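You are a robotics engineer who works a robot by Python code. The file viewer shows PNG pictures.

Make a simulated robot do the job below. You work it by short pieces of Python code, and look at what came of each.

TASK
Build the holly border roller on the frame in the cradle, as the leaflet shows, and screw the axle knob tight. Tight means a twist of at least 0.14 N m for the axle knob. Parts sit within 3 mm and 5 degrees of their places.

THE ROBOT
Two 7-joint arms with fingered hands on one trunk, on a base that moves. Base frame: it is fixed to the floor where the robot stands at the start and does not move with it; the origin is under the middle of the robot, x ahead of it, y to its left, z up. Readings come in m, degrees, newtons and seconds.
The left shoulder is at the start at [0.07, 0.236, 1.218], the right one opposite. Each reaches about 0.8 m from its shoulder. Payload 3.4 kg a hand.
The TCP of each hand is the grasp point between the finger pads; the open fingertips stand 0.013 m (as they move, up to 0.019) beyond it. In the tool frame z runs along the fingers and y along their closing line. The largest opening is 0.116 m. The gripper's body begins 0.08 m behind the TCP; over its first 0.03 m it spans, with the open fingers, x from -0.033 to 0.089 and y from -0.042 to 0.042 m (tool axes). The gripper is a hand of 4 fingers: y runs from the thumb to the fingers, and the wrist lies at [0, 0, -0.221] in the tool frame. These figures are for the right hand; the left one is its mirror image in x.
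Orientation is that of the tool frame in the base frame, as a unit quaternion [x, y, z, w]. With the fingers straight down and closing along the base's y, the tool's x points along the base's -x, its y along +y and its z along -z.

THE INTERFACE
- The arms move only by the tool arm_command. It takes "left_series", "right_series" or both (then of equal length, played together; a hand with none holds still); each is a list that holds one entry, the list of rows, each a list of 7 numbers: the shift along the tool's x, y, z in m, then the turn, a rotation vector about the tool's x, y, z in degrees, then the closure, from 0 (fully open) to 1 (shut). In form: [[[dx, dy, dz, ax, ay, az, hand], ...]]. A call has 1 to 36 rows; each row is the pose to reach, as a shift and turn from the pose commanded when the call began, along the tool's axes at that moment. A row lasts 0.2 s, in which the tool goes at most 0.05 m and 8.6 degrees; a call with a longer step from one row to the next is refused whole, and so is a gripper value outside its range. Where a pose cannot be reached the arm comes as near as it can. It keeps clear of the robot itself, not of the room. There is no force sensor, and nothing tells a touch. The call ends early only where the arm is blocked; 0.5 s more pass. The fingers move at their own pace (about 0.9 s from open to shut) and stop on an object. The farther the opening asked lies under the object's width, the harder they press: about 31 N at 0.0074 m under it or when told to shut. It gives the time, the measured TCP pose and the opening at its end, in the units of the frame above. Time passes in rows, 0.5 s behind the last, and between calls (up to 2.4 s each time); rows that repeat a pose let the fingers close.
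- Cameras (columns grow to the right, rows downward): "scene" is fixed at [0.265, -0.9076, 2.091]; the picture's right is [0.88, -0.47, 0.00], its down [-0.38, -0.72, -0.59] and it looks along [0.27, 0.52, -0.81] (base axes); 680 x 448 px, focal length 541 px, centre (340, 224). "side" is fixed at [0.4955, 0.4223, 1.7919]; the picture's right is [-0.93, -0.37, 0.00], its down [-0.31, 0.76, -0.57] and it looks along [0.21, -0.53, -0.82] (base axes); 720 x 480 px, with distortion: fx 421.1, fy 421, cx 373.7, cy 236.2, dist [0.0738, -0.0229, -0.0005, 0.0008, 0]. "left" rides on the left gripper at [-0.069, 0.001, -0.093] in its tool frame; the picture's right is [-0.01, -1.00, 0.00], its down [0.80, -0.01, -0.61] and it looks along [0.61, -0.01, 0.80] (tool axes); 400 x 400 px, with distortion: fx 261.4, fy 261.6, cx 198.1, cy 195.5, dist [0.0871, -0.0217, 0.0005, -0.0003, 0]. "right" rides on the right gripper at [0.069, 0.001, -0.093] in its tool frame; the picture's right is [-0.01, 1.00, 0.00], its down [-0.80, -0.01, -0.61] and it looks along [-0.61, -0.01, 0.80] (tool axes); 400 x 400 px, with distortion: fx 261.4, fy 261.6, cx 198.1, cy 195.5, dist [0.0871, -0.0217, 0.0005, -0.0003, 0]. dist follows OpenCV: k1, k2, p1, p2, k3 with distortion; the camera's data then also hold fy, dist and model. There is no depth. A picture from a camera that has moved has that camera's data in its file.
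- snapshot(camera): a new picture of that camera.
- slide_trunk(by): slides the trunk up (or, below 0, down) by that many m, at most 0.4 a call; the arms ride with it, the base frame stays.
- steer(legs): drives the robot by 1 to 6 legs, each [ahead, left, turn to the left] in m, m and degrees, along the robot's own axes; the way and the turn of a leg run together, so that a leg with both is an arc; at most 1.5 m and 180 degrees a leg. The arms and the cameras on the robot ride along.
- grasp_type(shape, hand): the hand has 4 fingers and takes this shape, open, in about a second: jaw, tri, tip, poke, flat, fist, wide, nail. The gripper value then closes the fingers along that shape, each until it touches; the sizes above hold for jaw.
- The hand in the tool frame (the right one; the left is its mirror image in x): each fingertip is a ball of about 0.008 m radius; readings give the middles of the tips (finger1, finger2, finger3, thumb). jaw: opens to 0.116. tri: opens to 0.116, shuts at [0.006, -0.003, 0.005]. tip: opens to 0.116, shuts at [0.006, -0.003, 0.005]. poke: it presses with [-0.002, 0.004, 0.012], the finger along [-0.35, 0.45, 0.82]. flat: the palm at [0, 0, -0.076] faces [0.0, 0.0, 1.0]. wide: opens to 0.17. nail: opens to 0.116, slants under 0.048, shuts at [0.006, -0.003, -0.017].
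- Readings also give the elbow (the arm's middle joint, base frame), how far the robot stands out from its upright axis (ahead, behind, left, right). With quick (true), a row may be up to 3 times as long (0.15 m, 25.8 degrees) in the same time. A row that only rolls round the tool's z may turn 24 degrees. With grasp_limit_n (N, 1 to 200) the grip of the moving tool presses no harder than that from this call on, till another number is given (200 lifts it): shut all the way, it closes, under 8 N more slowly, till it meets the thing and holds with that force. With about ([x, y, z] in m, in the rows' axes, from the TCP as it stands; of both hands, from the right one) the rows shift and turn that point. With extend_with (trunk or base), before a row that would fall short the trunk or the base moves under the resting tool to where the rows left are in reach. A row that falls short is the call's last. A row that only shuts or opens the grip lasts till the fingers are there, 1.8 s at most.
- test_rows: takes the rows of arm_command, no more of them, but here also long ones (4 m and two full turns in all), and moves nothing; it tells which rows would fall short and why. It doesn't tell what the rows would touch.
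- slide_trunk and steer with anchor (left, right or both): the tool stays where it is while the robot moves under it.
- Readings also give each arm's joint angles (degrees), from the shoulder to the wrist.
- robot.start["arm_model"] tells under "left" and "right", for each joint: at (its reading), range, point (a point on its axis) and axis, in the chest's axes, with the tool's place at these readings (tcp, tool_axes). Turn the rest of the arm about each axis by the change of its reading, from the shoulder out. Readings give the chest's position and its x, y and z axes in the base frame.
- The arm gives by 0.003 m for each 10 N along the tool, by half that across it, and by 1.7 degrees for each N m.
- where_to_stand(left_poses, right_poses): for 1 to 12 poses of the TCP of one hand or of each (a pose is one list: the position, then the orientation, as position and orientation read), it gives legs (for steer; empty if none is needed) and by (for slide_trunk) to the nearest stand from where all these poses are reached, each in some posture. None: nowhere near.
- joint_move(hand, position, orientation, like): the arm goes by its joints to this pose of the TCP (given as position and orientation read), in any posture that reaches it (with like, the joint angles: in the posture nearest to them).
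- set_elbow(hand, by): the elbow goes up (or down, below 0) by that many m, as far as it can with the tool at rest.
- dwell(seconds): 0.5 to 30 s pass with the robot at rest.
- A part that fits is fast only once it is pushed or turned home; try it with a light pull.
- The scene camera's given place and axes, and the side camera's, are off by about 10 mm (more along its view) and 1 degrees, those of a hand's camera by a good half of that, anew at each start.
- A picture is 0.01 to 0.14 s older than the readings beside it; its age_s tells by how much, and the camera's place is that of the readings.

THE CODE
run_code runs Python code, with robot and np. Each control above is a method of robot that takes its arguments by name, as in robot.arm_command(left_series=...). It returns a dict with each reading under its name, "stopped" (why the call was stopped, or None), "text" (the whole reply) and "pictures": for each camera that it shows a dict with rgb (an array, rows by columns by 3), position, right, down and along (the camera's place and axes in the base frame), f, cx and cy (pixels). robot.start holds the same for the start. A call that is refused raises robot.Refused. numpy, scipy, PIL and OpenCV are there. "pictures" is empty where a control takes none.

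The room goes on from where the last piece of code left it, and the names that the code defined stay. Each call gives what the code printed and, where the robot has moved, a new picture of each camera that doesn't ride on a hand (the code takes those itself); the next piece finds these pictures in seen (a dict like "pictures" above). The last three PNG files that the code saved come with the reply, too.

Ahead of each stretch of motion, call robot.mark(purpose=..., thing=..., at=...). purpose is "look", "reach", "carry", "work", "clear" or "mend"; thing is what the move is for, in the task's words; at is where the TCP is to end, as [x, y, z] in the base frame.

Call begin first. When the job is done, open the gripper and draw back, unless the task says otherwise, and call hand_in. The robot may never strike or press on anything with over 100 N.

Request:
begin()

```text
The code runs in /workdir/runs/start0.
t: 0.0
left_position: [0.4748, 0.1063, 1.1821]
left_orientation: [-0.001, 1.0, -0.001, -0.001]
left_grip_width: 0.1164
left_shape: jaw
left_fingertips: [[-0.0196, 0.0653, 0.0044], [0.0185, 0.0662, 0.0046], [0.0186, -0.0663, 0.0047], [-0.0192, -0.0654, 0.0048]]
left_joint angles: [103.9, 27.8, -75.0, 85.7, -78.6, 111.9, -28.2]
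left_elbow: [0.315, 0.3407, 1.2881]
right_position: [0.3683, -0.1833, 1.2306]
right_orientation: [0.0, 1.0, 0.0, -0.001]
right_grip_width: 0.1158
right_shape: jaw
right_fingertips: [[0.0197, 0.0657, 0.0051], [-0.0188, 0.0658, 0.0053], [-0.0187, -0.0659, 0.0053], [0.0192, -0.0656, 0.0056]]
right_joint angles: [-8.1, 146.5, 37.0, 109.5, -31.5, 85.7, 131.3]
right_elbow: [0.1244, -0.3748, 1.4499]
trunk travel left (down, up): [-0.725, 0.215]
robot x, y, heading: [-0.0017, -0.0015, -0.1]
stands out: [0.571, 0.263, 0.41, 0.448]
chest position: [0.0036, -0.0017, 1.2196]
chest axes: [[1.0, 0.0, -0.0025], [0.0, 1.0, 0.0003], [0.0025, -0.0003, 1.0]]
at 0 s; pictures: scene, side
```

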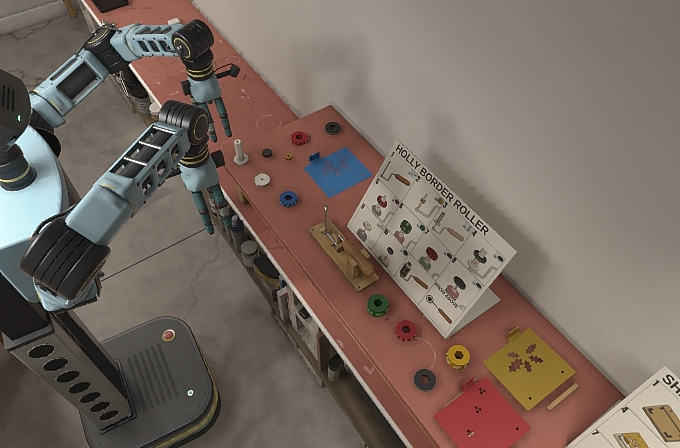

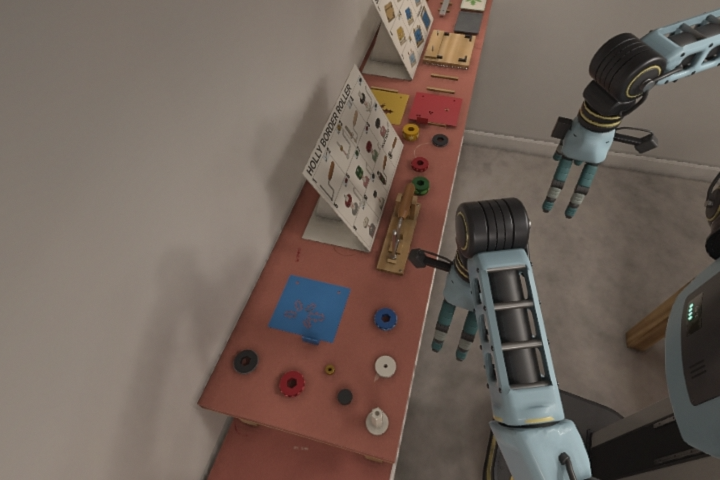

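```python
from PIL import Image
import cv2
print(robot.start.keys())
for k,v in robot.start['pictures'].items():
    print(k,{a:(b if a!='rgb' else b.shape) for a,b in v.items()})
P=robot.start['pictures']
def crop(img,box,s,name):
    x0,y0,x1,y1=box
    im=Image.fromarray(img).crop(box).resize((int((x1-x0)*s),int((y1-y0)*s)),Image.LANCZOS); im.save(name); return im
crop(P['scene']['rgb'],(330,125,530,345),5,'a.png')
crop(P['side']['rgb'],(290,55,450,285),4.5,'b.png')
l=robot.snapshot(camera='left'); r=robot.snapshot(camera='right')
print(l.keys())
Image.fromarray(np.hstack([l['pictures']['left']['rgb'],r['pictures']['right']['rgb']])).resize((1600,800),Image.LANCZOS).save('c.png')
print(robot.start['arm_model'])
```

```text
dict_keys(['stopped', 'text', 't', 'left_position', 'left_orientation', 'left_grip_width', 'left_shape', 'left_fingertips', 'left_joint angles', 'left_elbow', 'right_position', 'right_orientation', 'right_grip_width', 'right_shape', 'right_fingertips', 'right_joint angles', 'right_elbow', 'trunk travel left (down, up)', 'robot x, y, heading', 'stands out', 'chest position', 'chest axes', 'pictures', 'arm_model'])
scene {'position': array([ 0.265 , -0.9076,  2.091 ]), 'right': array([ 0.8845, -0.4666,  0.    ]), 'down': array([-0.3779, -0.7163, -0.5866]), 'along': array([ 0.2737,  0.5189, -0.8099]), 'f': 541.0, 'cx': 340.0, 'cy': 224.0, 'age_s': 0.097, 'rgb': (448, 680, 3)}
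right {'position': array([ 0.2989, -0.1815,  1.3226]), 'right': array([9.5e-03, 1.0e+00, 7.0e-04]), 'down': array([ 0.7954, -0.0079,  0.606 ]), 'along': array([ 0.606 , -0.0051, -0.7954]), 'f': 261.4, 'cx': 198.1, 'cy': 195.5, 'fy': 261.6, 'dist': array([ 0.0871, -0.0217,  0.0005, -0.0003,  0.    ]), 'model': 'radial', 'age_s': 0.019, 'rgb': (400, 400, 3)}
left {'position': array([0.5443, 0.1057, 1.276 ]), 'right': array([ 9.e-03, -1.e+00,  8.e-04]), 'down': array([-0.794 , -0.0066,  0.6079]), 'along': array([-0.6078, -0.0061, -0.794 ]), 'f': 261.4, 'cx': 198.1, 'cy': 195.5, 'fy': 261.6, 'dist': array([ 0.0871, -0.0217,  0.0005, -0.0003,  0.    ]), 'model': 'radial', 'age_s': 0.032, 'rgb': (400, 400, 3)}
side {'position': array([0.4955, 0.4223, 1.7919]), 'right': array([-0.928 , -0.3725,  0.    ]), 'down': array([-0.3055,  0.761 , -0.5723]), 'along': array([ 0.2132, -0.5311, -0.8201]), 'f': 421.1, 'cx': 373.7, 'cy': 236.2, 'fy': 421.0, 'dist': array([ 0.0738, -0.0229, -0.0005,  0.0008,  0.    ]), 'model': 'radial', 'age_s': 0.062, 'rgb': (480, 720, 3)}
dict_keys(['stopped', 'text', 'taken', 'pictures'])
{'left': {'at': [103.89, 27.76, -75.0, 85.71, -78.57, 111.94, -28.19], 'range': [[-66.0, 170.0], [-23.0, 147.0], [-147.0, 147.0], [2.0, 144.0], [-164.0, 164.0], [-115.0, 115.0], [-172.0, 172.0]], 'point': [[0.067, 0.1695, 0.0002], [0.067, 0.2364, 0.0002], [0.1374, 0.2746, 0.0178], [0.3125, 0.3393, 0.0692], [0.3787, 0.275, 0.111], [0.4688, 0.1063, 0.1885], [0.469, 0.1063, 0.1335]], 'axis': [[0.0, -1.0, 0.0003], [-0.2425, 0.0003, 0.9702], [-0.8585, -0.4658, -0.2144], [0.3511, -0.2293, -0.9078], [-0.4368, 0.8175, -0.3754], [0.8813, 0.4725, 0.0033], [-0.0038, 0.0002, 1.0]], 'slides': [False, False, False, False, False, False, False], 'tcp': [0.4697, 0.1063, -0.0329], 'tool_axes':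 [[-1.0, -0.0001, -0.0038], [-0.0001, 1.0, -0.0002], [0.0038, -0.0002, -1.0]]}, 'right': {'at': [-8.08, 146.51, 37.03, 109.55, -31.48, 85.74, 131.28], 'range': [[-66.0, 170.0], [-23.0, 147.0], [-147.0, 147.0], [2.0, 144.0], [-164.0, 164.0], [-115.0, 115.0], [-172.0, 172.0]], 'point': [[0.067, -0.1689, 0.0003], [0.067, -0.2358, 0.0003], [0.0764, -0.281, 0.0681], [0.1224, -0.3722, 0.2325], [0.2064, -0.3184, 0.2501], [0.3611, -0.1826, 0.2356], [0.3614, -0.1825, 0.1806]], 'axis': [[0.0, -1.0, 0.0003], [-0.9904, 0.0, 0.1381], [0.1152, -0.5515, 0.8262], [-0.5357, 0.6659, 0.5192], [0.7498, 0.6579, -0.0703], [-0.6597, 0.7515, -0.002], [0.0044, 0.0012, -1.0]], 'slides': [False, False, False, False, False, False, False], 'tcp': [0.3621, -0.1824, 0.0142], 'tool_axes': [[-1.0, 0.0, -0.0044], [0.0, 1.0, 0.0012], [0.0044, 0.0012, -1.0]]}}
at 0 s; pictures: a.png, b.png, c.png
```

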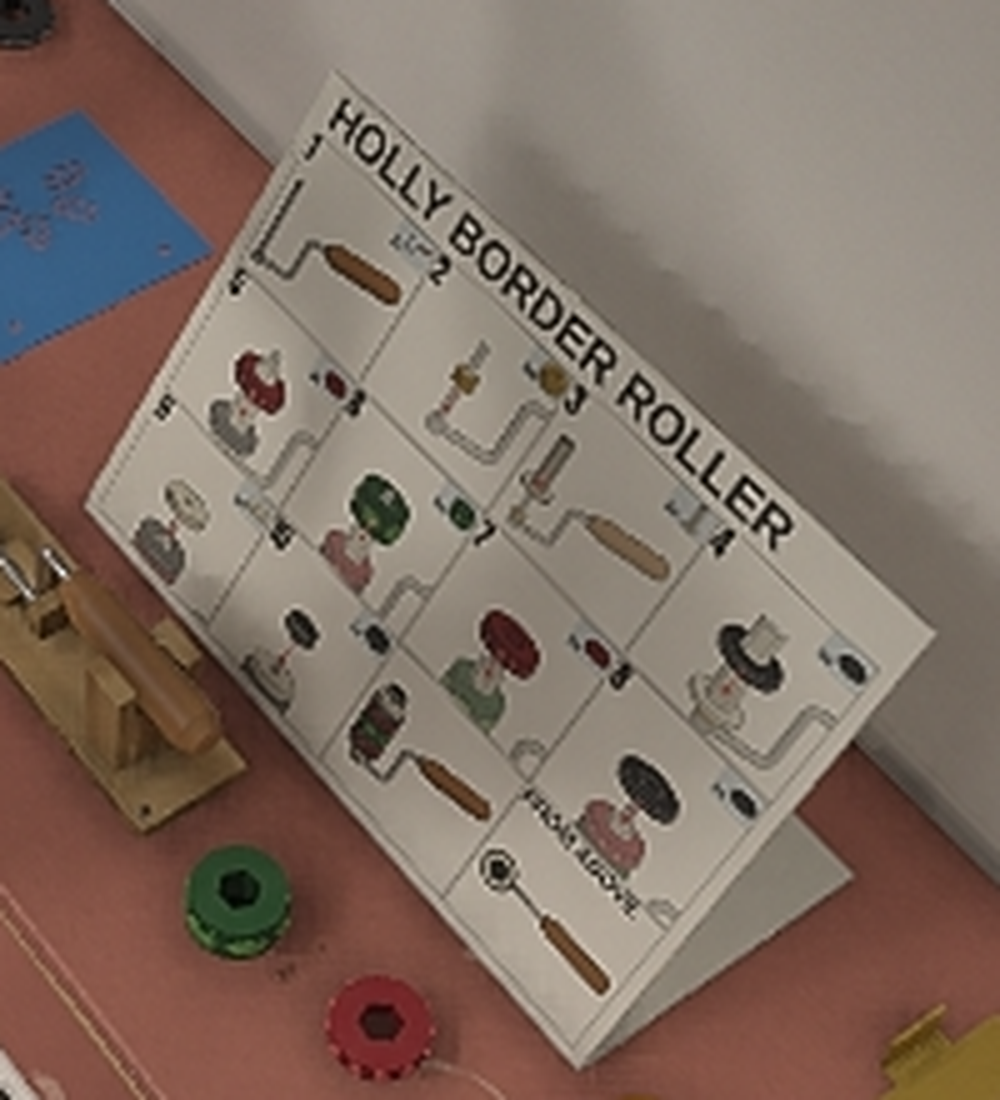

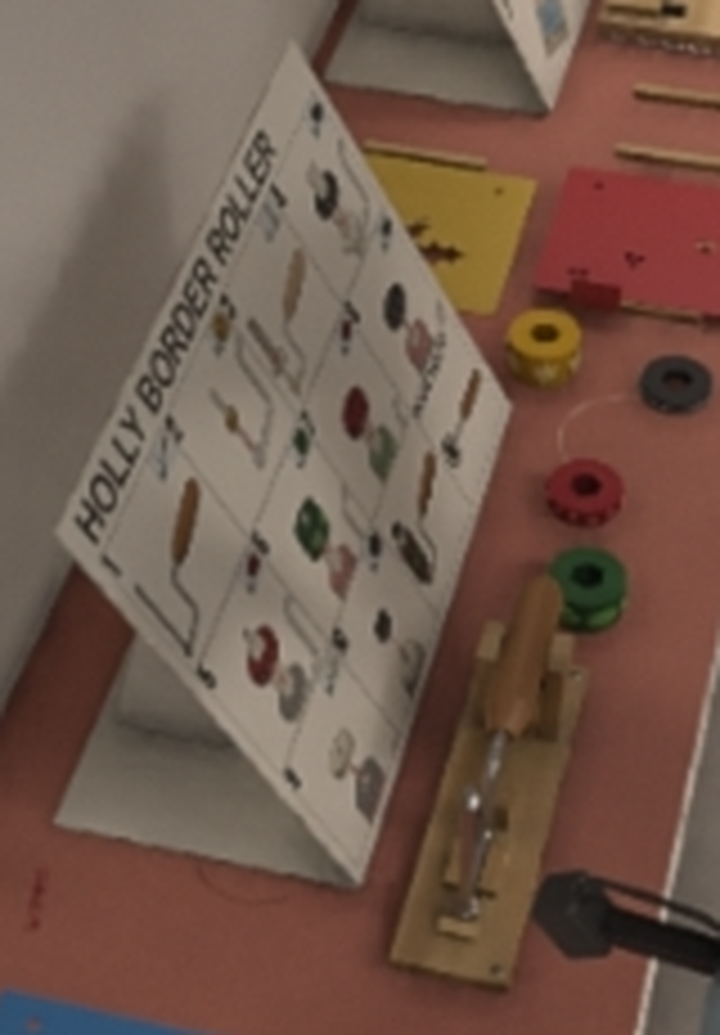

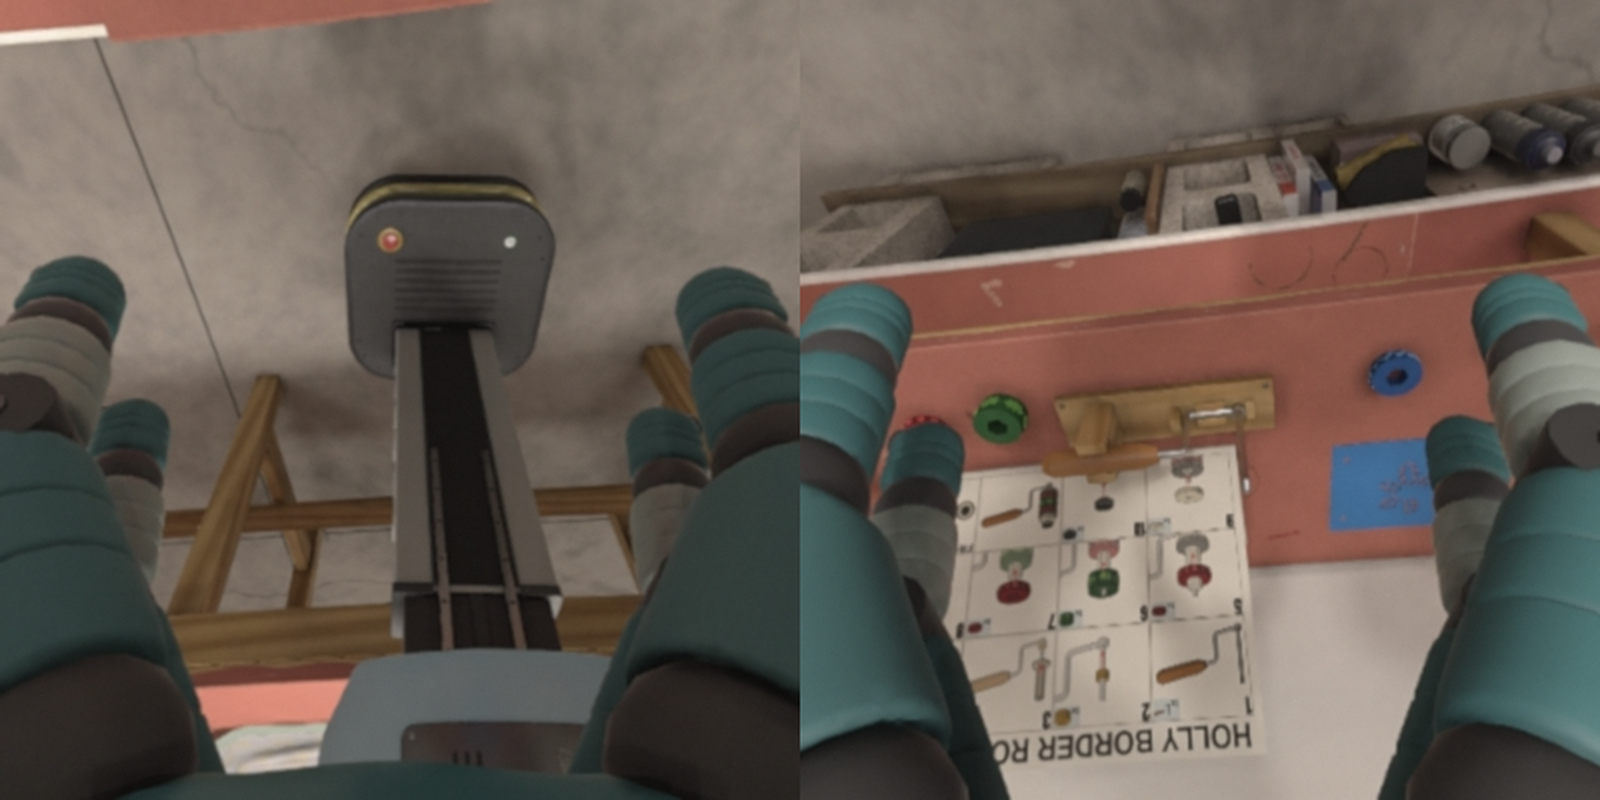

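```python
S={k:v for k,v in P.items()}
R0=r['pictures']['right']
def warp(img,src,W,H,name):
    M=cv2.getPerspectiveTransform(np.float32(src),np.float32([[0,0],[W,0],[W,H],[0,H]]))
    o=cv2.warpPerspective(img,M,(W,H),flags=cv2.INTER_CUBIC); Image.fromarray(o).save(name); return o
src=[(330+332/5-.5,125+70/5-.5),(330+935/5-.5,125+632/5-.5),(330+580/5-.5,125+1068/5-.5),(330+85/5-.5,125+510/5-.5)]
warp(P['scene']['rgb'],src,1400,1100,'a.png')
crop(np.ascontiguousarray(R0['rgb'][::-1,::-1]),(150,10,330,220),6,'b.png')
crop(P['side']['rgb'],(220,290,420,450),6,'c.png')
```

```text
at 0 s; pictures: a.png, b.png, c.png
```

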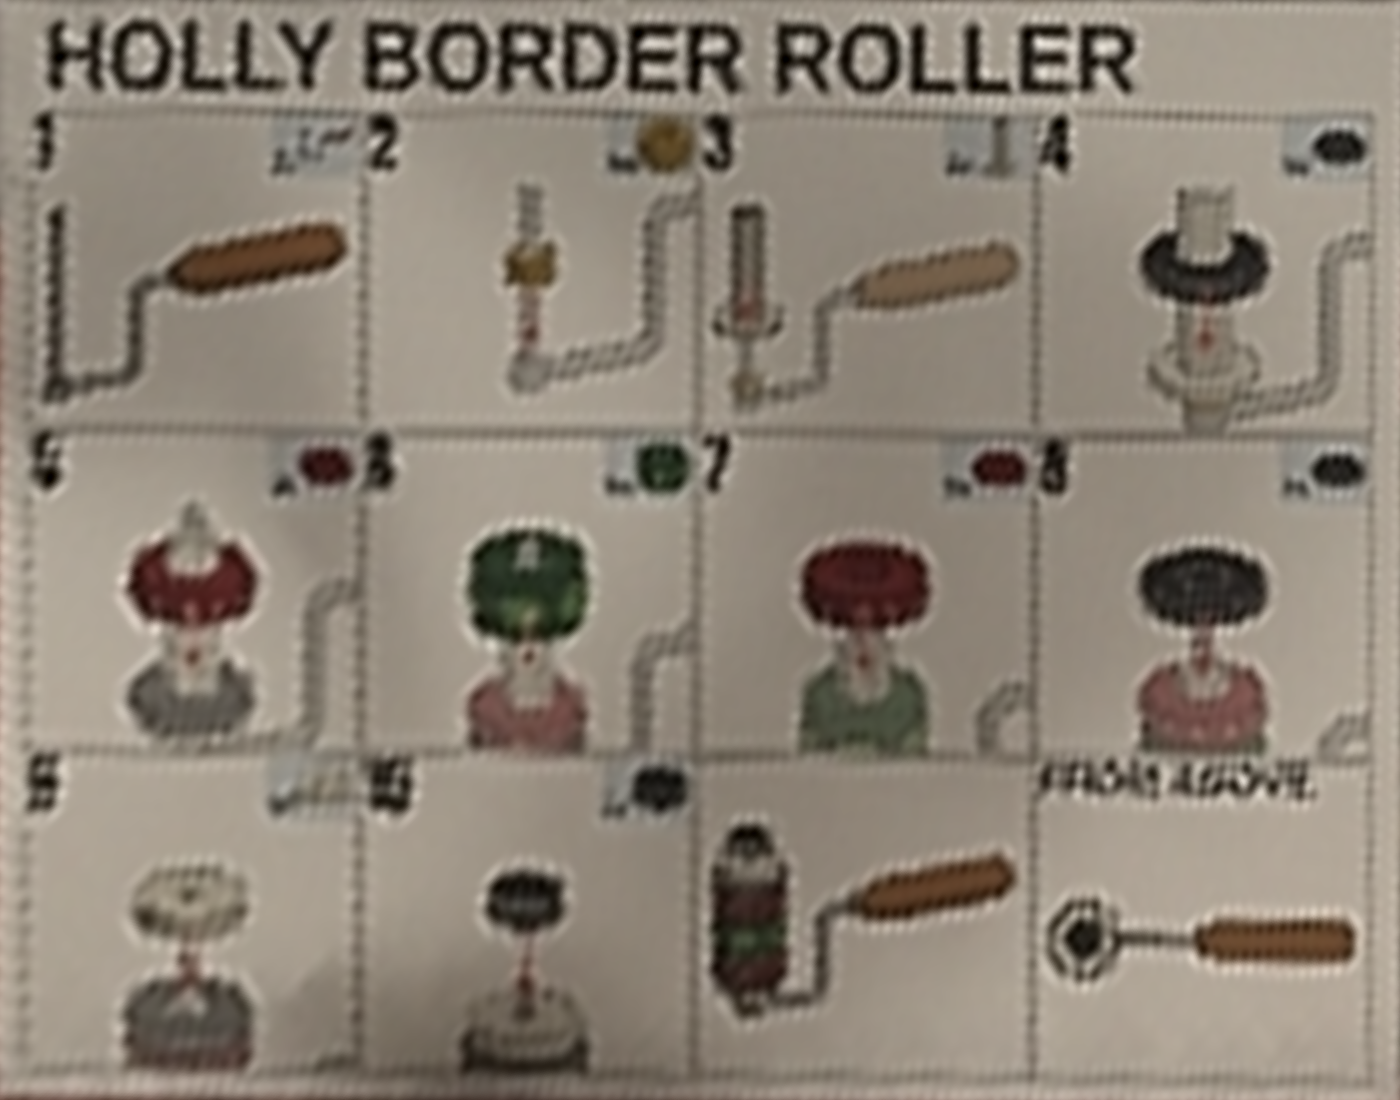

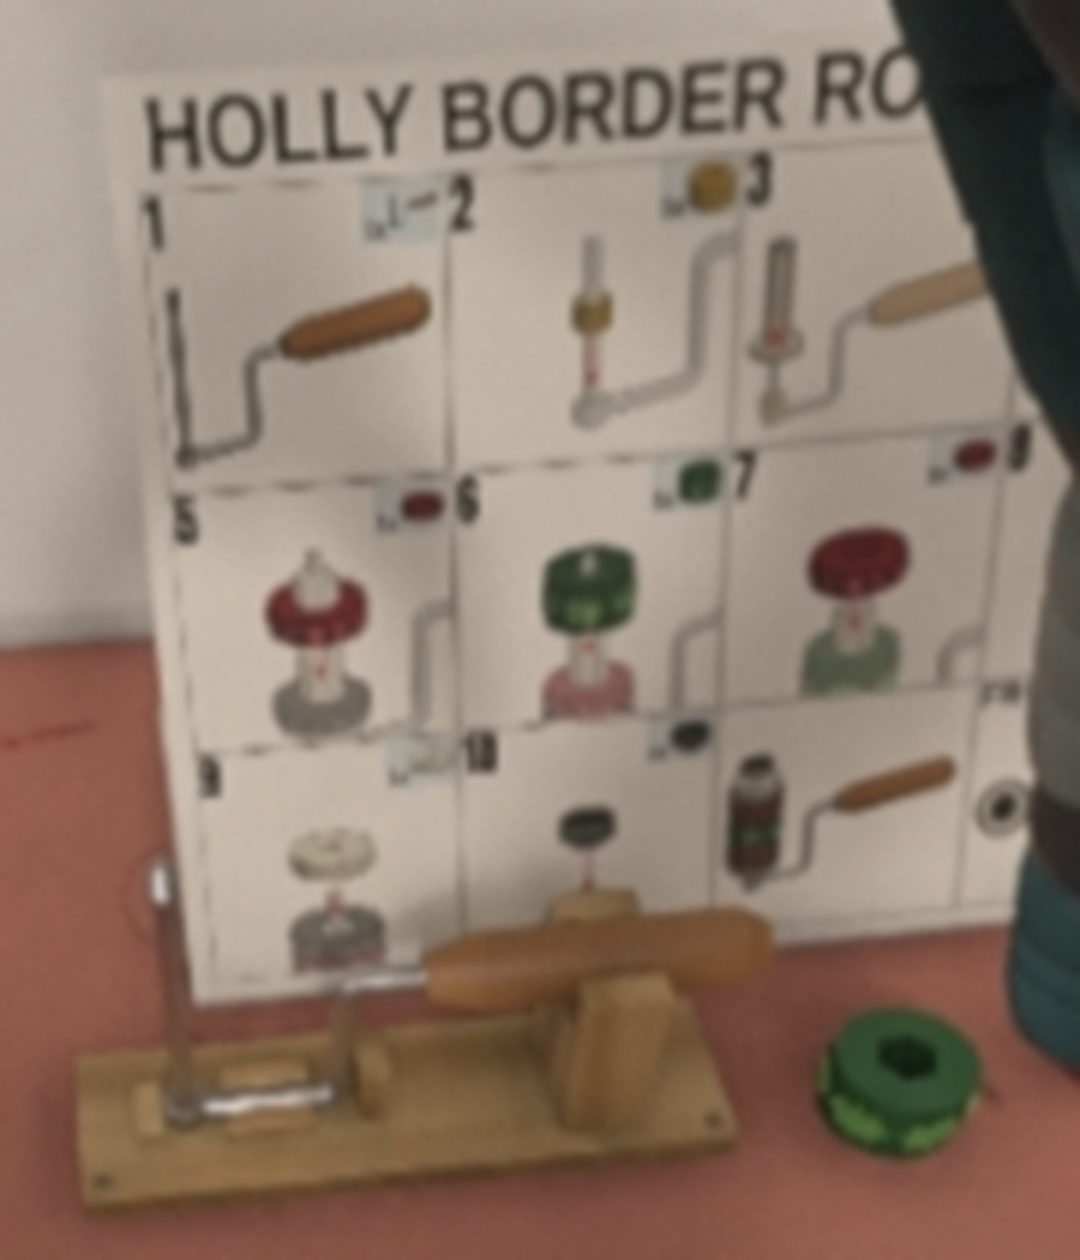

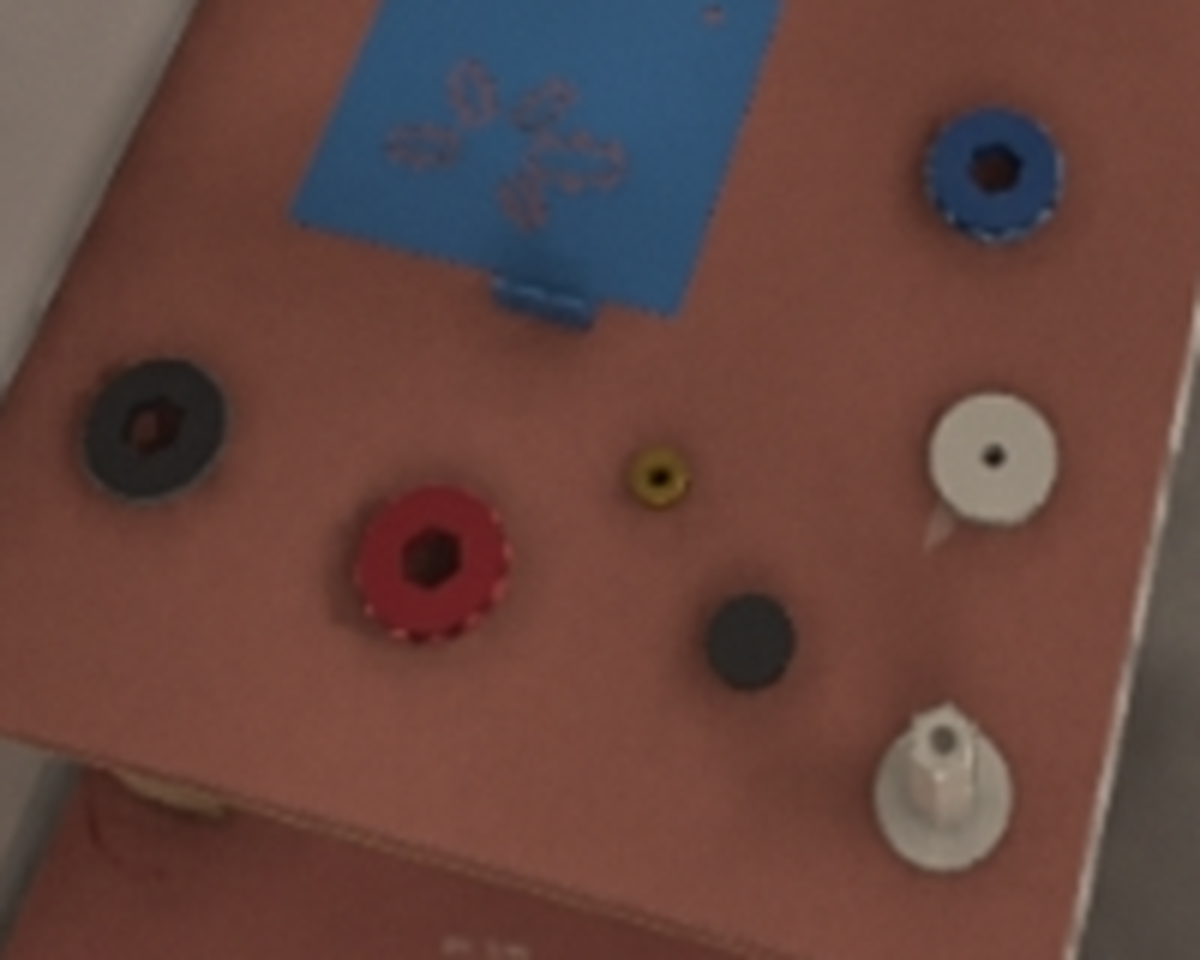

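```python
from PIL import ImageDraw
from scipy.spatial.transform import Rotation as Rot
from scipy.optimize import least_squares
def gcrop(img,box,s,name=None,step=10,pts=None):
    x0,y0,x1,y1=box
    im=Image.fromarray(img).crop(box).resize((int((x1-x0)*s),int((y1-y0)*s)),Image.BICUBIC)
    d=ImageDraw.Draw(im)
    for x in range((x0//step+1)*step,x1,step):
        X=(x-x0+.5)*s; d.line([(X,0),(X,8)],fill=(255,255,0)); d.text((X+2,8),str(x),fill=(255,255,0))
    for y in range((y0//step+1)*step,y1,step):
        Y=(y-y0+.5)*s; d.line([(0,Y),(8,Y)],fill=(255,255,0)); d.text((10,Y-5),str(y),fill=(255,255,0))
    if pts is not None:
        for p in pts:
            X=(p[0]-x0+.5)*s;Y=(p[1]-y0+.5)*s; d.ellipse([X-1.2,Y-1.2,X+1.2,Y+1.2],fill=(0,255,255))
    if name: im.save(name)
    return im
gcrop(P['scene']['rgb'],(220,110,390,240),7,'a.png')
gcrop(P['scene']['rgb'],(300,195,490,405),6,'b.png')
gcrop(P['side']['rgb'],(360,110,470,285),7,'c.png')
```

```text
at 0 s; pictures: a.png, b.png, c.png
```

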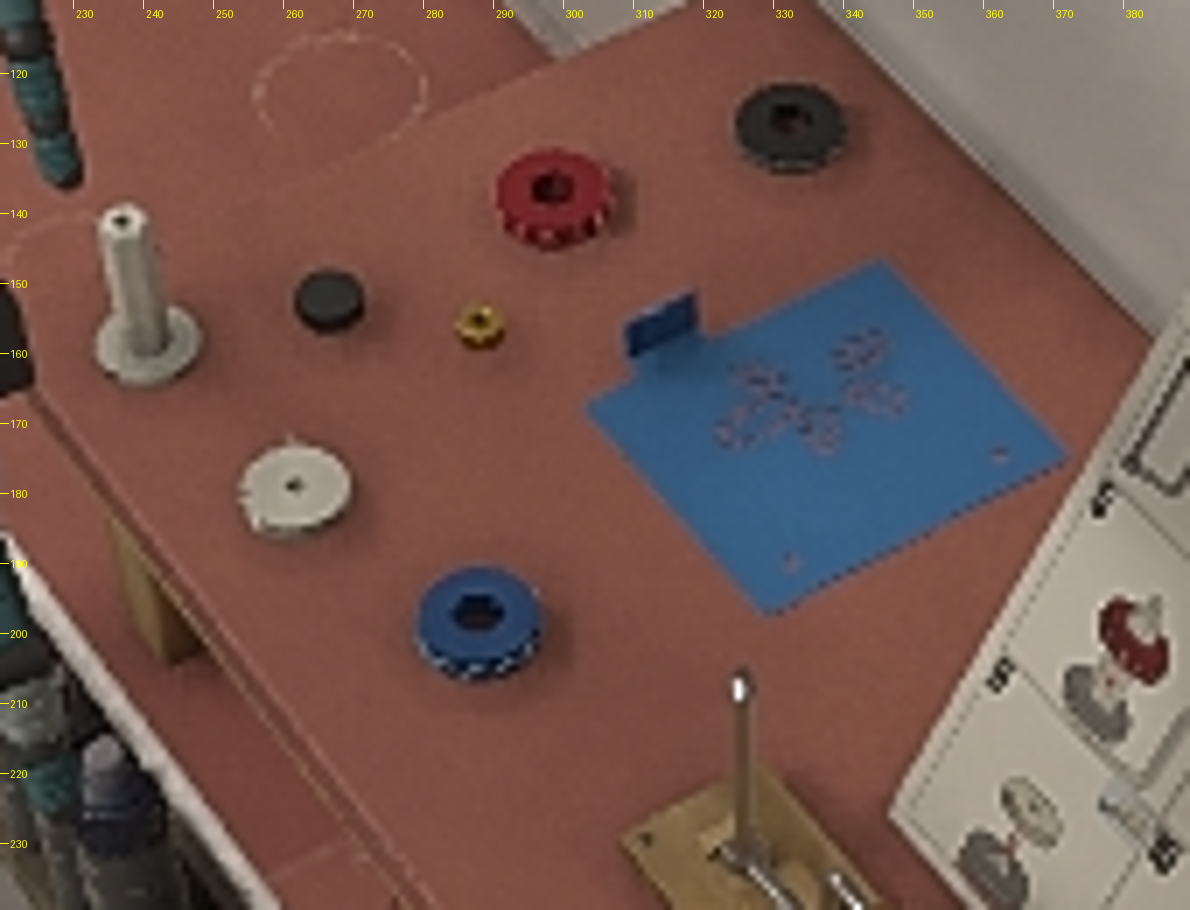

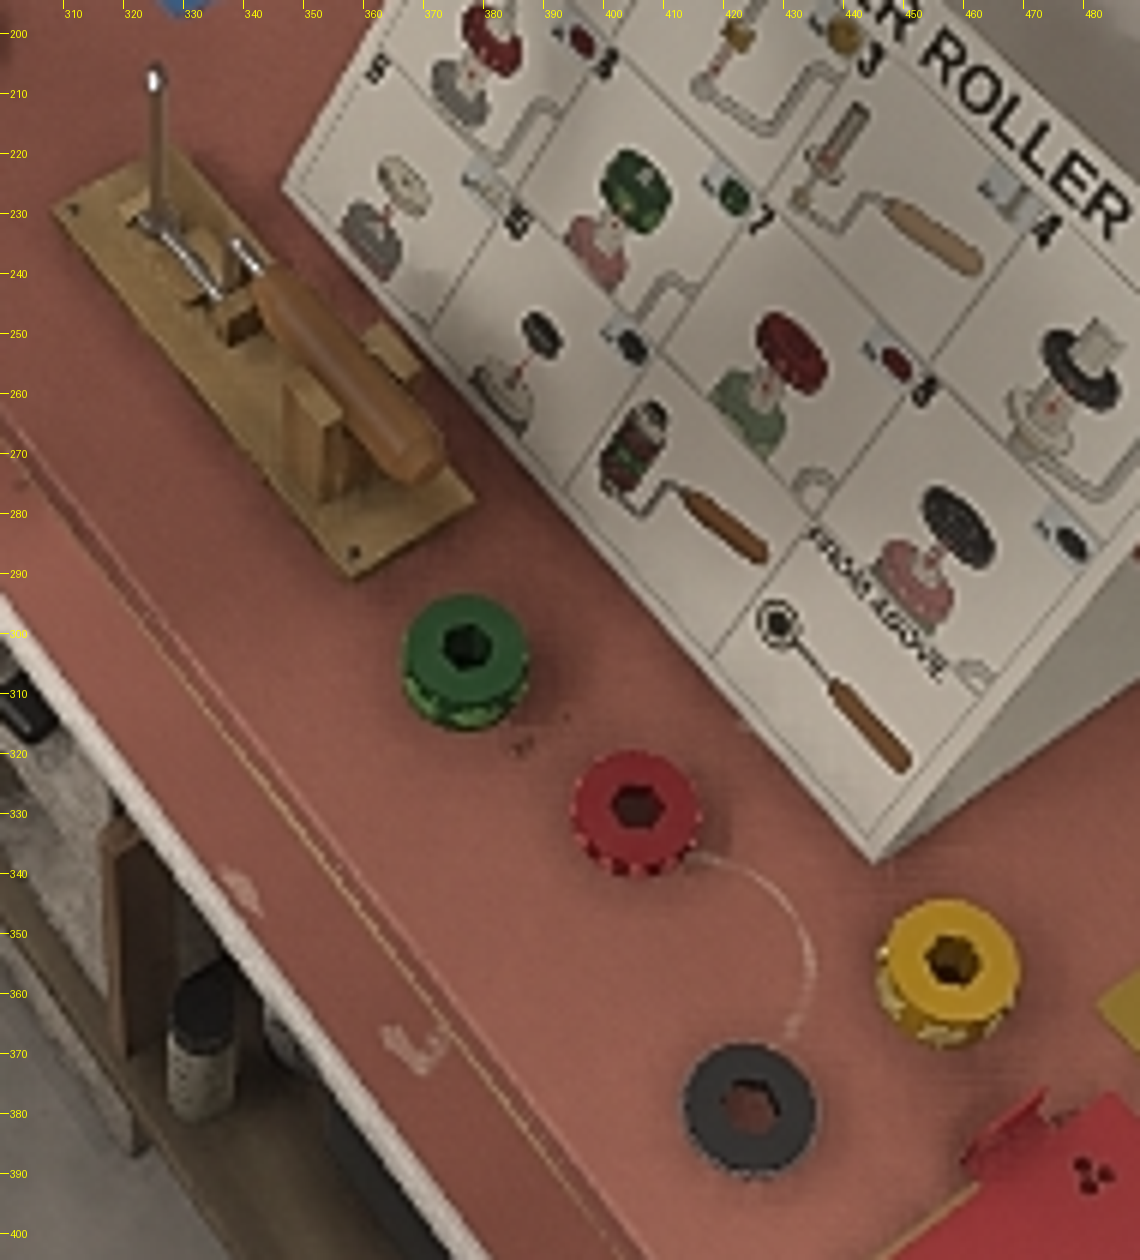

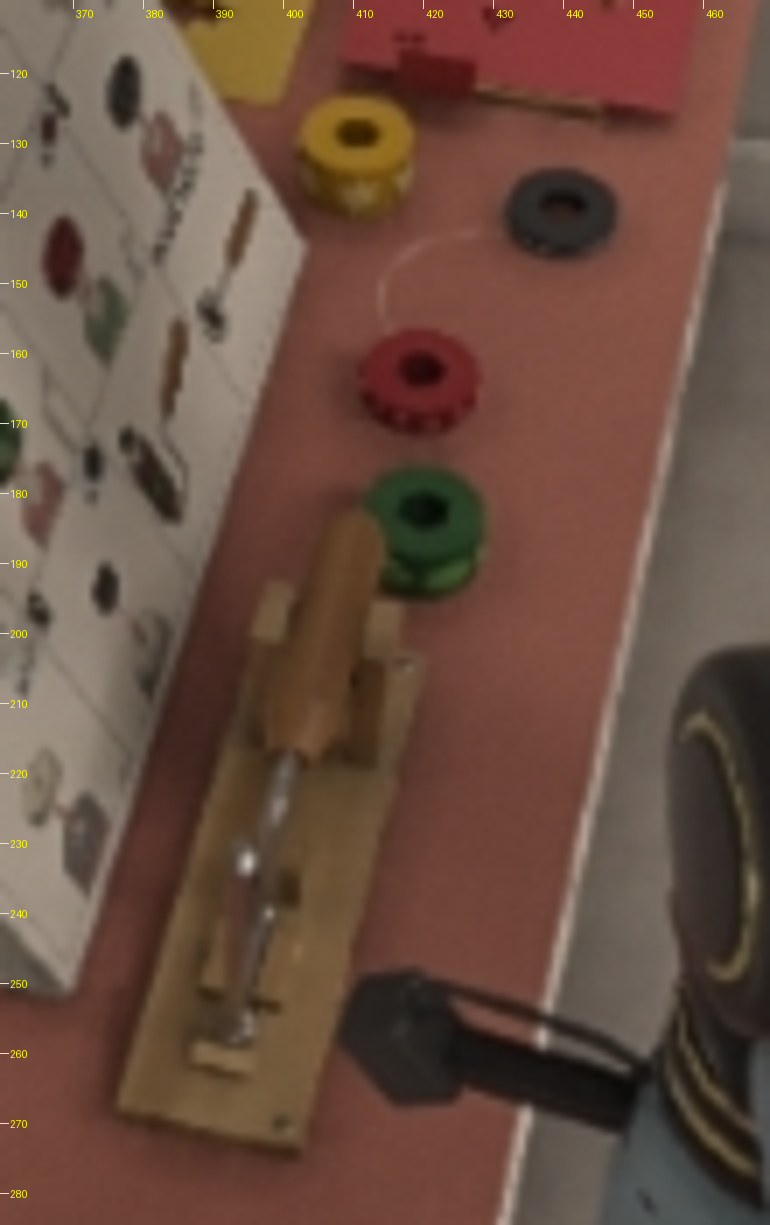

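```python
def K_of(c): return np.array([[c['f'],0,c['cx']],[0,c.get('fy',c['f']),c['cy']],[0,0,1.]])
def D_of(c): return np.array(c.get('dist',np.zeros(5)),float)
def Rc(c):
    M=np.array([c['right'],c['down'],c['along']]).T
    u,s,vt=np.linalg.svd(M); return u@vt
def proj(c,X):
    X=np.atleast_2d(X).astype(float); Y=(X-c['position'])@Rc(c)
    x=Y[:,0]/Y[:,2]; y=Y[:,1]/Y[:,2]; k1,k2,p1,p2,k3=D_of(c); r2=x*x+y*y; f=1+k1*r2+k2*r2**2+k3*r2**3
    xd=x*f+2*p1*x*y+p2*(r2+2*x*x); yd=y*f+p1*(r2+2*y*y)+2*p2*x*y
    return np.c_[c['f']*xd+c['cx'],c.get('fy',c['f'])*yd+c['cy']]
def ray(c,uv):
    p=cv2.undistortPointsIter(np.array(uv,float).reshape(-1,1,2),K_of(c),D_of(c),None,None,(3,50,1e-9)).reshape(-1,2)
    d=np.c_[p,np.ones(len(p))]@Rc(c).T; return d/np.linalg.norm(d,axis=1)[:,None]
def onz(c,uv,z):
    d=ray(c,uv); t=(z-c['position'][2])/d[:,2]; return c['position']+d*t[:,None]
def tri(obs):
    A=np.zeros((3,3));b=np.zeros(3)
    for c,uv in obs:
        d=ray(c,uv)[0]; M=np.eye(3)-np.outer(d,d); A+=M; b+=M@c['position']
    return np.linalg.solve(A,b)
def adj(c,p):
    c2=dict(c); R=Rc(c)@Rot.from_rotvec(p[3:6]).as_matrix()
    c2['position']=c['position']+Rc(c)@p[:3]; c2['right'],c2['down'],c2['along']=R.T; return c2
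def px(box,s,d): return {k:(box[0]+v[0]/s-.5,box[1]+v[1]/s-.5) for k,v in d.items()}
O={}
O['scene']={**px((220,110),7,dict(core=(122,220),knob=(329,293),brass=(479,320),redL=(552,187),blackL=(791,121),cap=(295,485),blue=(478,611),sh1=(790,561),sc1=(585,404),sc2=(880,259),tip=(741,675))),
 **px((300,195),6,dict(s1=(74,209),s2=(354,553),green=(466,647),redR=(637,806),yellow=(952,961),blackR=(750,1104),lf1=(283,188),lf2=(875,862)))}
O['side']={**px((360,110),7,dict(yellow=(357,132),blackR=(562,206),redR=(422,370),green=(424,510),s2=(405,665),s1=(282,1125),tip=(246,848),lf2=(307,248),lf1=(72,992))),
 **px((220,290),6,dict(blackL=(155,425),redL=(431,558),brass=(660,477),knob=(750,643),cap=(993,457),blue=(995,168),core=(944,740),sh1=(714,14),sc2=(291,217),sc1=(678,317)))}
O['scene']['lt1']=src[0];O['scene']['lt2']=src[1]
O['side'].update(px((290,55),4.5,dict(lt1=(57,535),lt2=(293,38))))
t=px((150,10),6,dict(s1=(103,1183),s2=(713,1120),green=(908,1056),tip=(160,862),lf1=(197,1000),lt1=(103,78)))
O['right']={k:(399-v[0],399-v[1]) for k,v in t.items()}
O['right']['blue']=(596/2-.5,374/2-.5); O['right']['sh1']=(546/2-.5,461/2-.5)
names=list(O['scene'].keys())
X0={n:tri([(P[c],O[c][n]) for c in O if n in O[c]]) for n in names}
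cams=['scene','side','right']
def res(p):
    out=[]
    for i,c in enumerate(cams):
        cc=adj(P[c],p[6*i:6*i+6])
        for j,n in enumerate(names):
            if n in O[c]: out+=list((proj(cc,p[18+3*j:21+3*j])[0]-O[c][n])/0.4)
        s=0.55 if c=='right' else 1
        out+=list(p[6*i:6*i+3]/(np.array([.006,.006,.012])*s))+list(p[6*i+3:6*i+6]/(0.01*s))
    Z=lambda n:p[18+3*names.index(n)+2]
    out+=[(Z('redL')-Z('redR'))/.001,(Z('blackL')-Z('blackR'))/.001,(Z('sc1')-Z('sc2'))/.001,(Z('s1')-Z('s2'))/.001,(Z('lf1')-Z('lf2'))/.001]
    return np.array(out)
so=least_squares(res,np.r_[np.zeros(18),np.concatenate([X0[n] for n in names])],loss='soft_l1')
np.set_printoptions(precision=4,suppress=True,linewidth=150)
print(so.cost,so.x[:18].reshape(3,6))
X={n:so.x[18+3*j:21+3*j] for j,n in enumerate(names)}
for n in names: print(n,X[n],X0[n])
CADJ={c:so.x[6*i:6*i+6] for i,c in enumerate(cams)}
```

```text
12.03249051556914 [[ 0.0095 -0.0017 -0.0016  0.0069  0.013  -0.0005]
 [ 0.0043 -0.0062 -0.0002  0.001   0.0027  0.0088]
 [ 0.0021 -0.0016  0.0014 -0.      0.0022  0.0015]]
core [0.5587 0.2396 0.9427] [0.5442 0.2474 0.9323]
knob [0.6382 0.2213 0.8768] [0.6237 0.2297 0.8664]
brass [0.6921 0.1797 0.8724] [0.6778 0.1886 0.8623]
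redL [0.7548 0.2356 0.8767] [0.7401 0.2452 0.8666]
blackL [0.873  0.2282 0.8717] [0.8581 0.2388 0.8618]
cap [0.5821 0.129  0.8722] [0.568  0.1365 0.8617]
blue [0.6196 0.0251 0.8759] [0.6103 0.0287 0.8722]
sh1 [ 0.7525 -0.0017  0.8651] [0.7421 0.0021 0.8631]
sc1 [0.7136 0.1202 0.864 ] [0.7    0.1292 0.8539]
sc2 [0.8706 0.1377 0.864 ] [0.8564 0.1484 0.8542]
tip [ 0.6599 -0.1368  0.9963] [ 0.651  -0.1335  0.9942]
s1 [ 0.6307 -0.1086  0.8752] [ 0.6219 -0.1055  0.8724]
s2 [ 0.6559 -0.3278  0.8753] [ 0.6473 -0.324   0.8744]
green [ 0.6708 -0.3958  0.8914] [ 0.6625 -0.3915  0.8905]
redR [ 0.6995 -0.4854  0.8768] [ 0.6911 -0.4781  0.8658]
yellow [ 0.7692 -0.6037  0.8902] [ 0.7625 -0.5961  0.8781]
blackR [ 0.673  -0.6102  0.8719] [ 0.6655 -0.6039  0.8608]
lf1 [ 0.7245 -0.1384  0.8682] [ 0.7149 -0.1346  0.8664]
lf2 [ 0.7743 -0.5486  0.8681] [ 0.7665 -0.5406  0.8558]
lt1 [ 0.8712 -0.1196  1.124 ] [ 0.8604 -0.1141  1.1219]
lt2 [ 0.9211 -0.5299  1.1251] [ 0.9161 -0.5186  1.113 ]
at 0 s; pictures: none, as the robot has not moved
```

```python
C={c:adj(P[c],CADJ[c]) for c in cams}; C['left']=P['left']
print('btn',tri([(C['scene'],(169,335)),(C['left'],(194.5,119.5))]),tri([(C['scene'],(191,393)),(C['left'],(254.5,120.5))]))
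gcrop(P['scene']['rgb'],(90,190,420,448),4,'a.png',step=20)
gcrop(P['right']['rgb'],(0,0,400,200),3.5,'b.png',step=20)
gcrop(P['left']['rgb'],(0,0,400,220),3.5,'c.png',step=20)
```

```text
btn [0.1418 0.117  0.2524] [ 0.1406 -0.1246  0.253 ]
at 0 s; pictures: a.png, b.png, c.png
```

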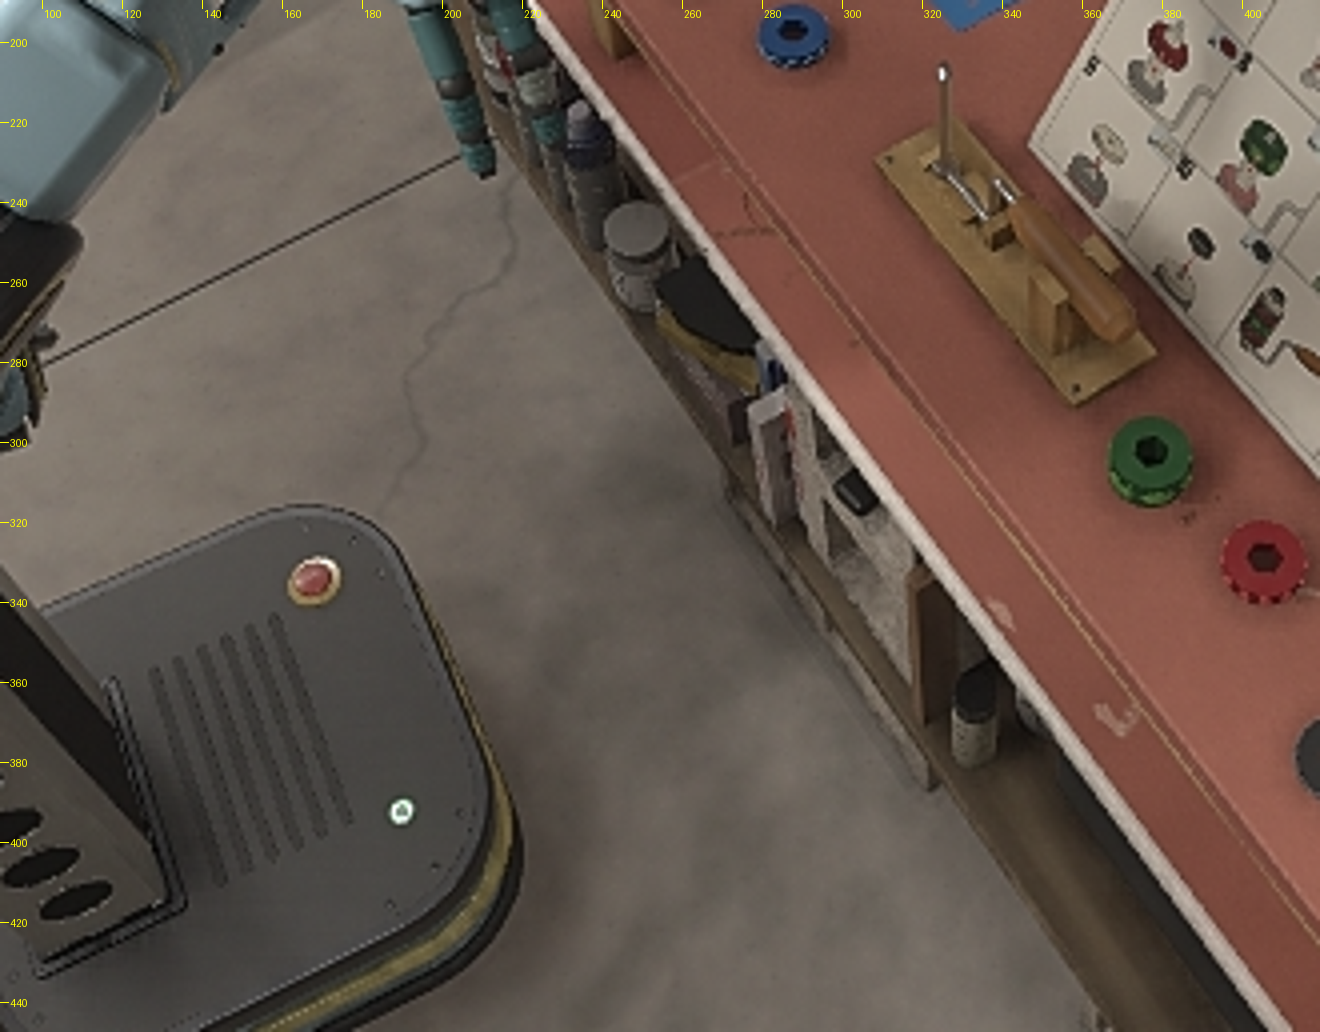

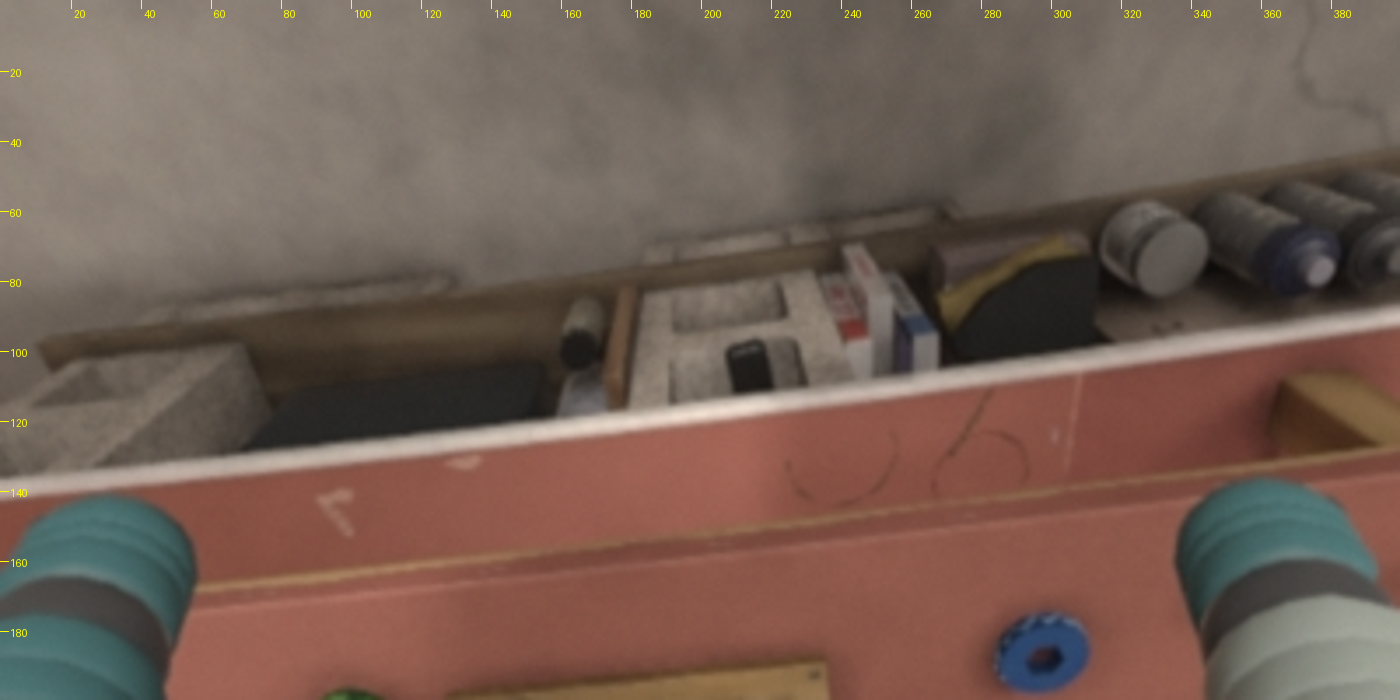

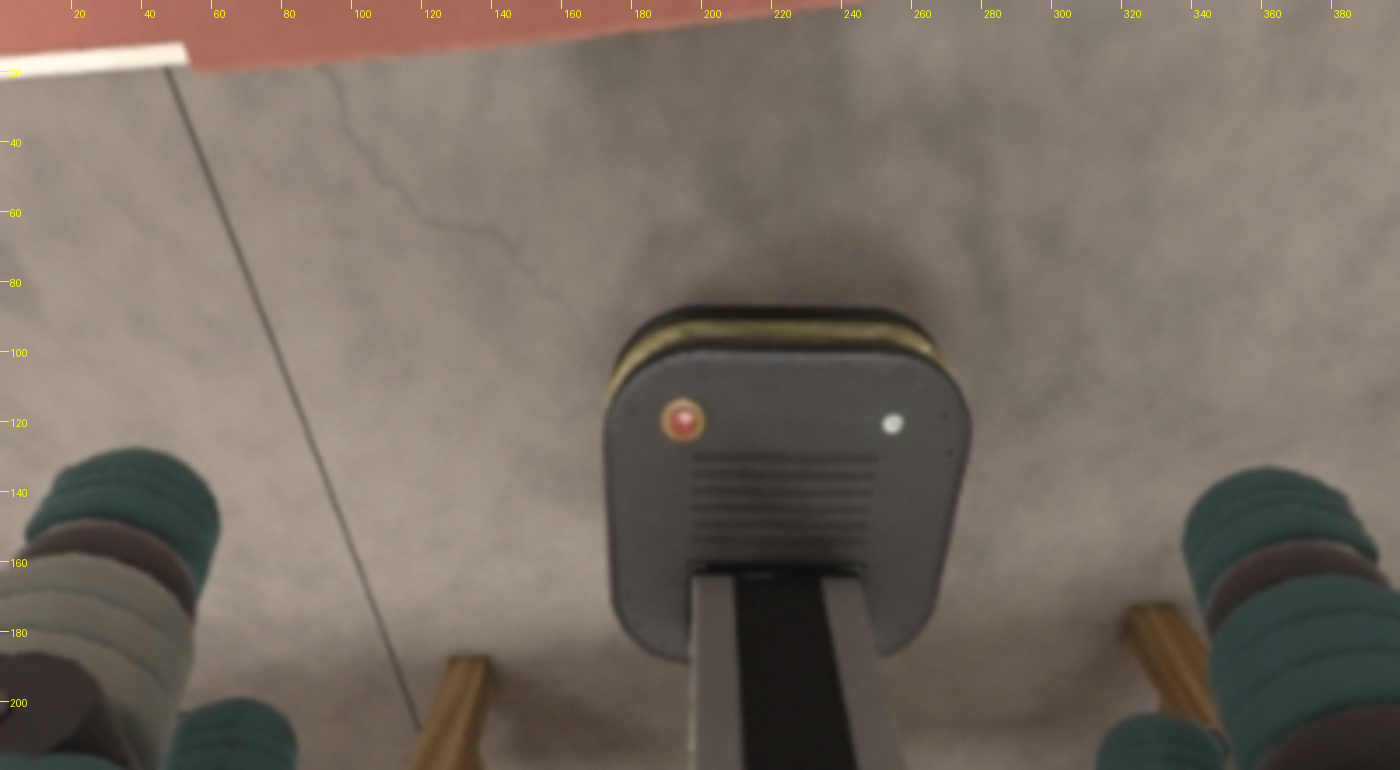

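```python
AX=X['tip'].copy()
ang=np.radians(6.9); U=np.array([np.cos(ang),np.sin(ang),0]); V=np.array([-np.sin(ang),np.cos(ang),0])
def uv(p): p=np.array(p); return np.array([(p-AX)@U,(p-AX)@V,p[2]])
def s4(p): return (90+p[0]/4-.5,190+p[1]/4-.5)
def r35(p): return (p[0]/3.5-.5,p[1]/3.5-.5)
for n,a,b in [('block corner1',(724,495),(948,200)),('block corner2',(930,790),(645,248)),('mark',(1120,725),(340,520)),('leg',(620,58),(1280,378))]:
    p=tri([(C['scene'],s4(a)),(C['right'],r35(b))]); print(n,p,uv(p))
# edge lines by plane intersection
def line(c1,a,b,c2,c_,d_):
    n1=np.cross(*ray(c1,[a,b])); n2=np.cross(*ray(c2,[c_,d_])); out=[]
    for y in (0.1,-0.3):
        out.append(uv(np.linalg.solve(np.array([n1,n2,[0,1,0]]),[n1@c1['position'],n2@c2['position'],y])))
    return out
print('bench edge',line(C['scene'],s4((540,35)),s4((1265,1025)),C['right'],r35((0,497)),r35((1400,322))))
print('shelf edge',line(C['scene'],s4((500,160)),s4((1110,1020)),C['right'],r35((40,340)),r35((1400,148))))
print('board edge',line(C['scene'],s4((655,45)),s4((1320,910)),C['right'],r35((200,610)),r35((1400,472))))
for z in (0.03,0.1,0.25): print(z,onz(C['left'],[r35((790,305)),r35((790,350))],z)[:,0], onz(C['scene'],[s4((522,840))],z))
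print(uv([0,0,0]))
```

```text
block corner1 [0.5282 0.1353 0.037 ] [-0.0981  0.286   0.037 ]
block corner2 [ 0.5779 -0.2419  0.023 ] [-0.094  -0.0945  0.023 ]
mark [ 0.6296 -0.4635  0.6537] [-0.0693 -0.3206  0.6537]
leg [0.5419 0.2445 0.6431] [-0.0714  0.3928  0.6431]
bench edge [array([-0.1377,  0.2552,  0.7363]), array([-0.1388, -0.1476,  0.7351])]
shelf edge [array([-0.1539,  0.2572,  0.3927]), array([-0.124 , -0.1494,  0.2544])]
board edge [array([-0.1004,  0.2507,  0.8492]), array([-0.102 , -0.152 ,  0.8489])]
0.03 [0.2085 0.1527] [[ 0.2127 -0.1044  0.03  ]]
0.1 [0.2274 0.1747] [[ 0.2148 -0.1318  0.1   ]]
0.25 [0.2678 0.2219] [[ 0.2192 -0.1905  0.25  ]]
[-0.6387  0.2151  0.    ]
at 0 s; pictures: none, as the robot has not moved
```

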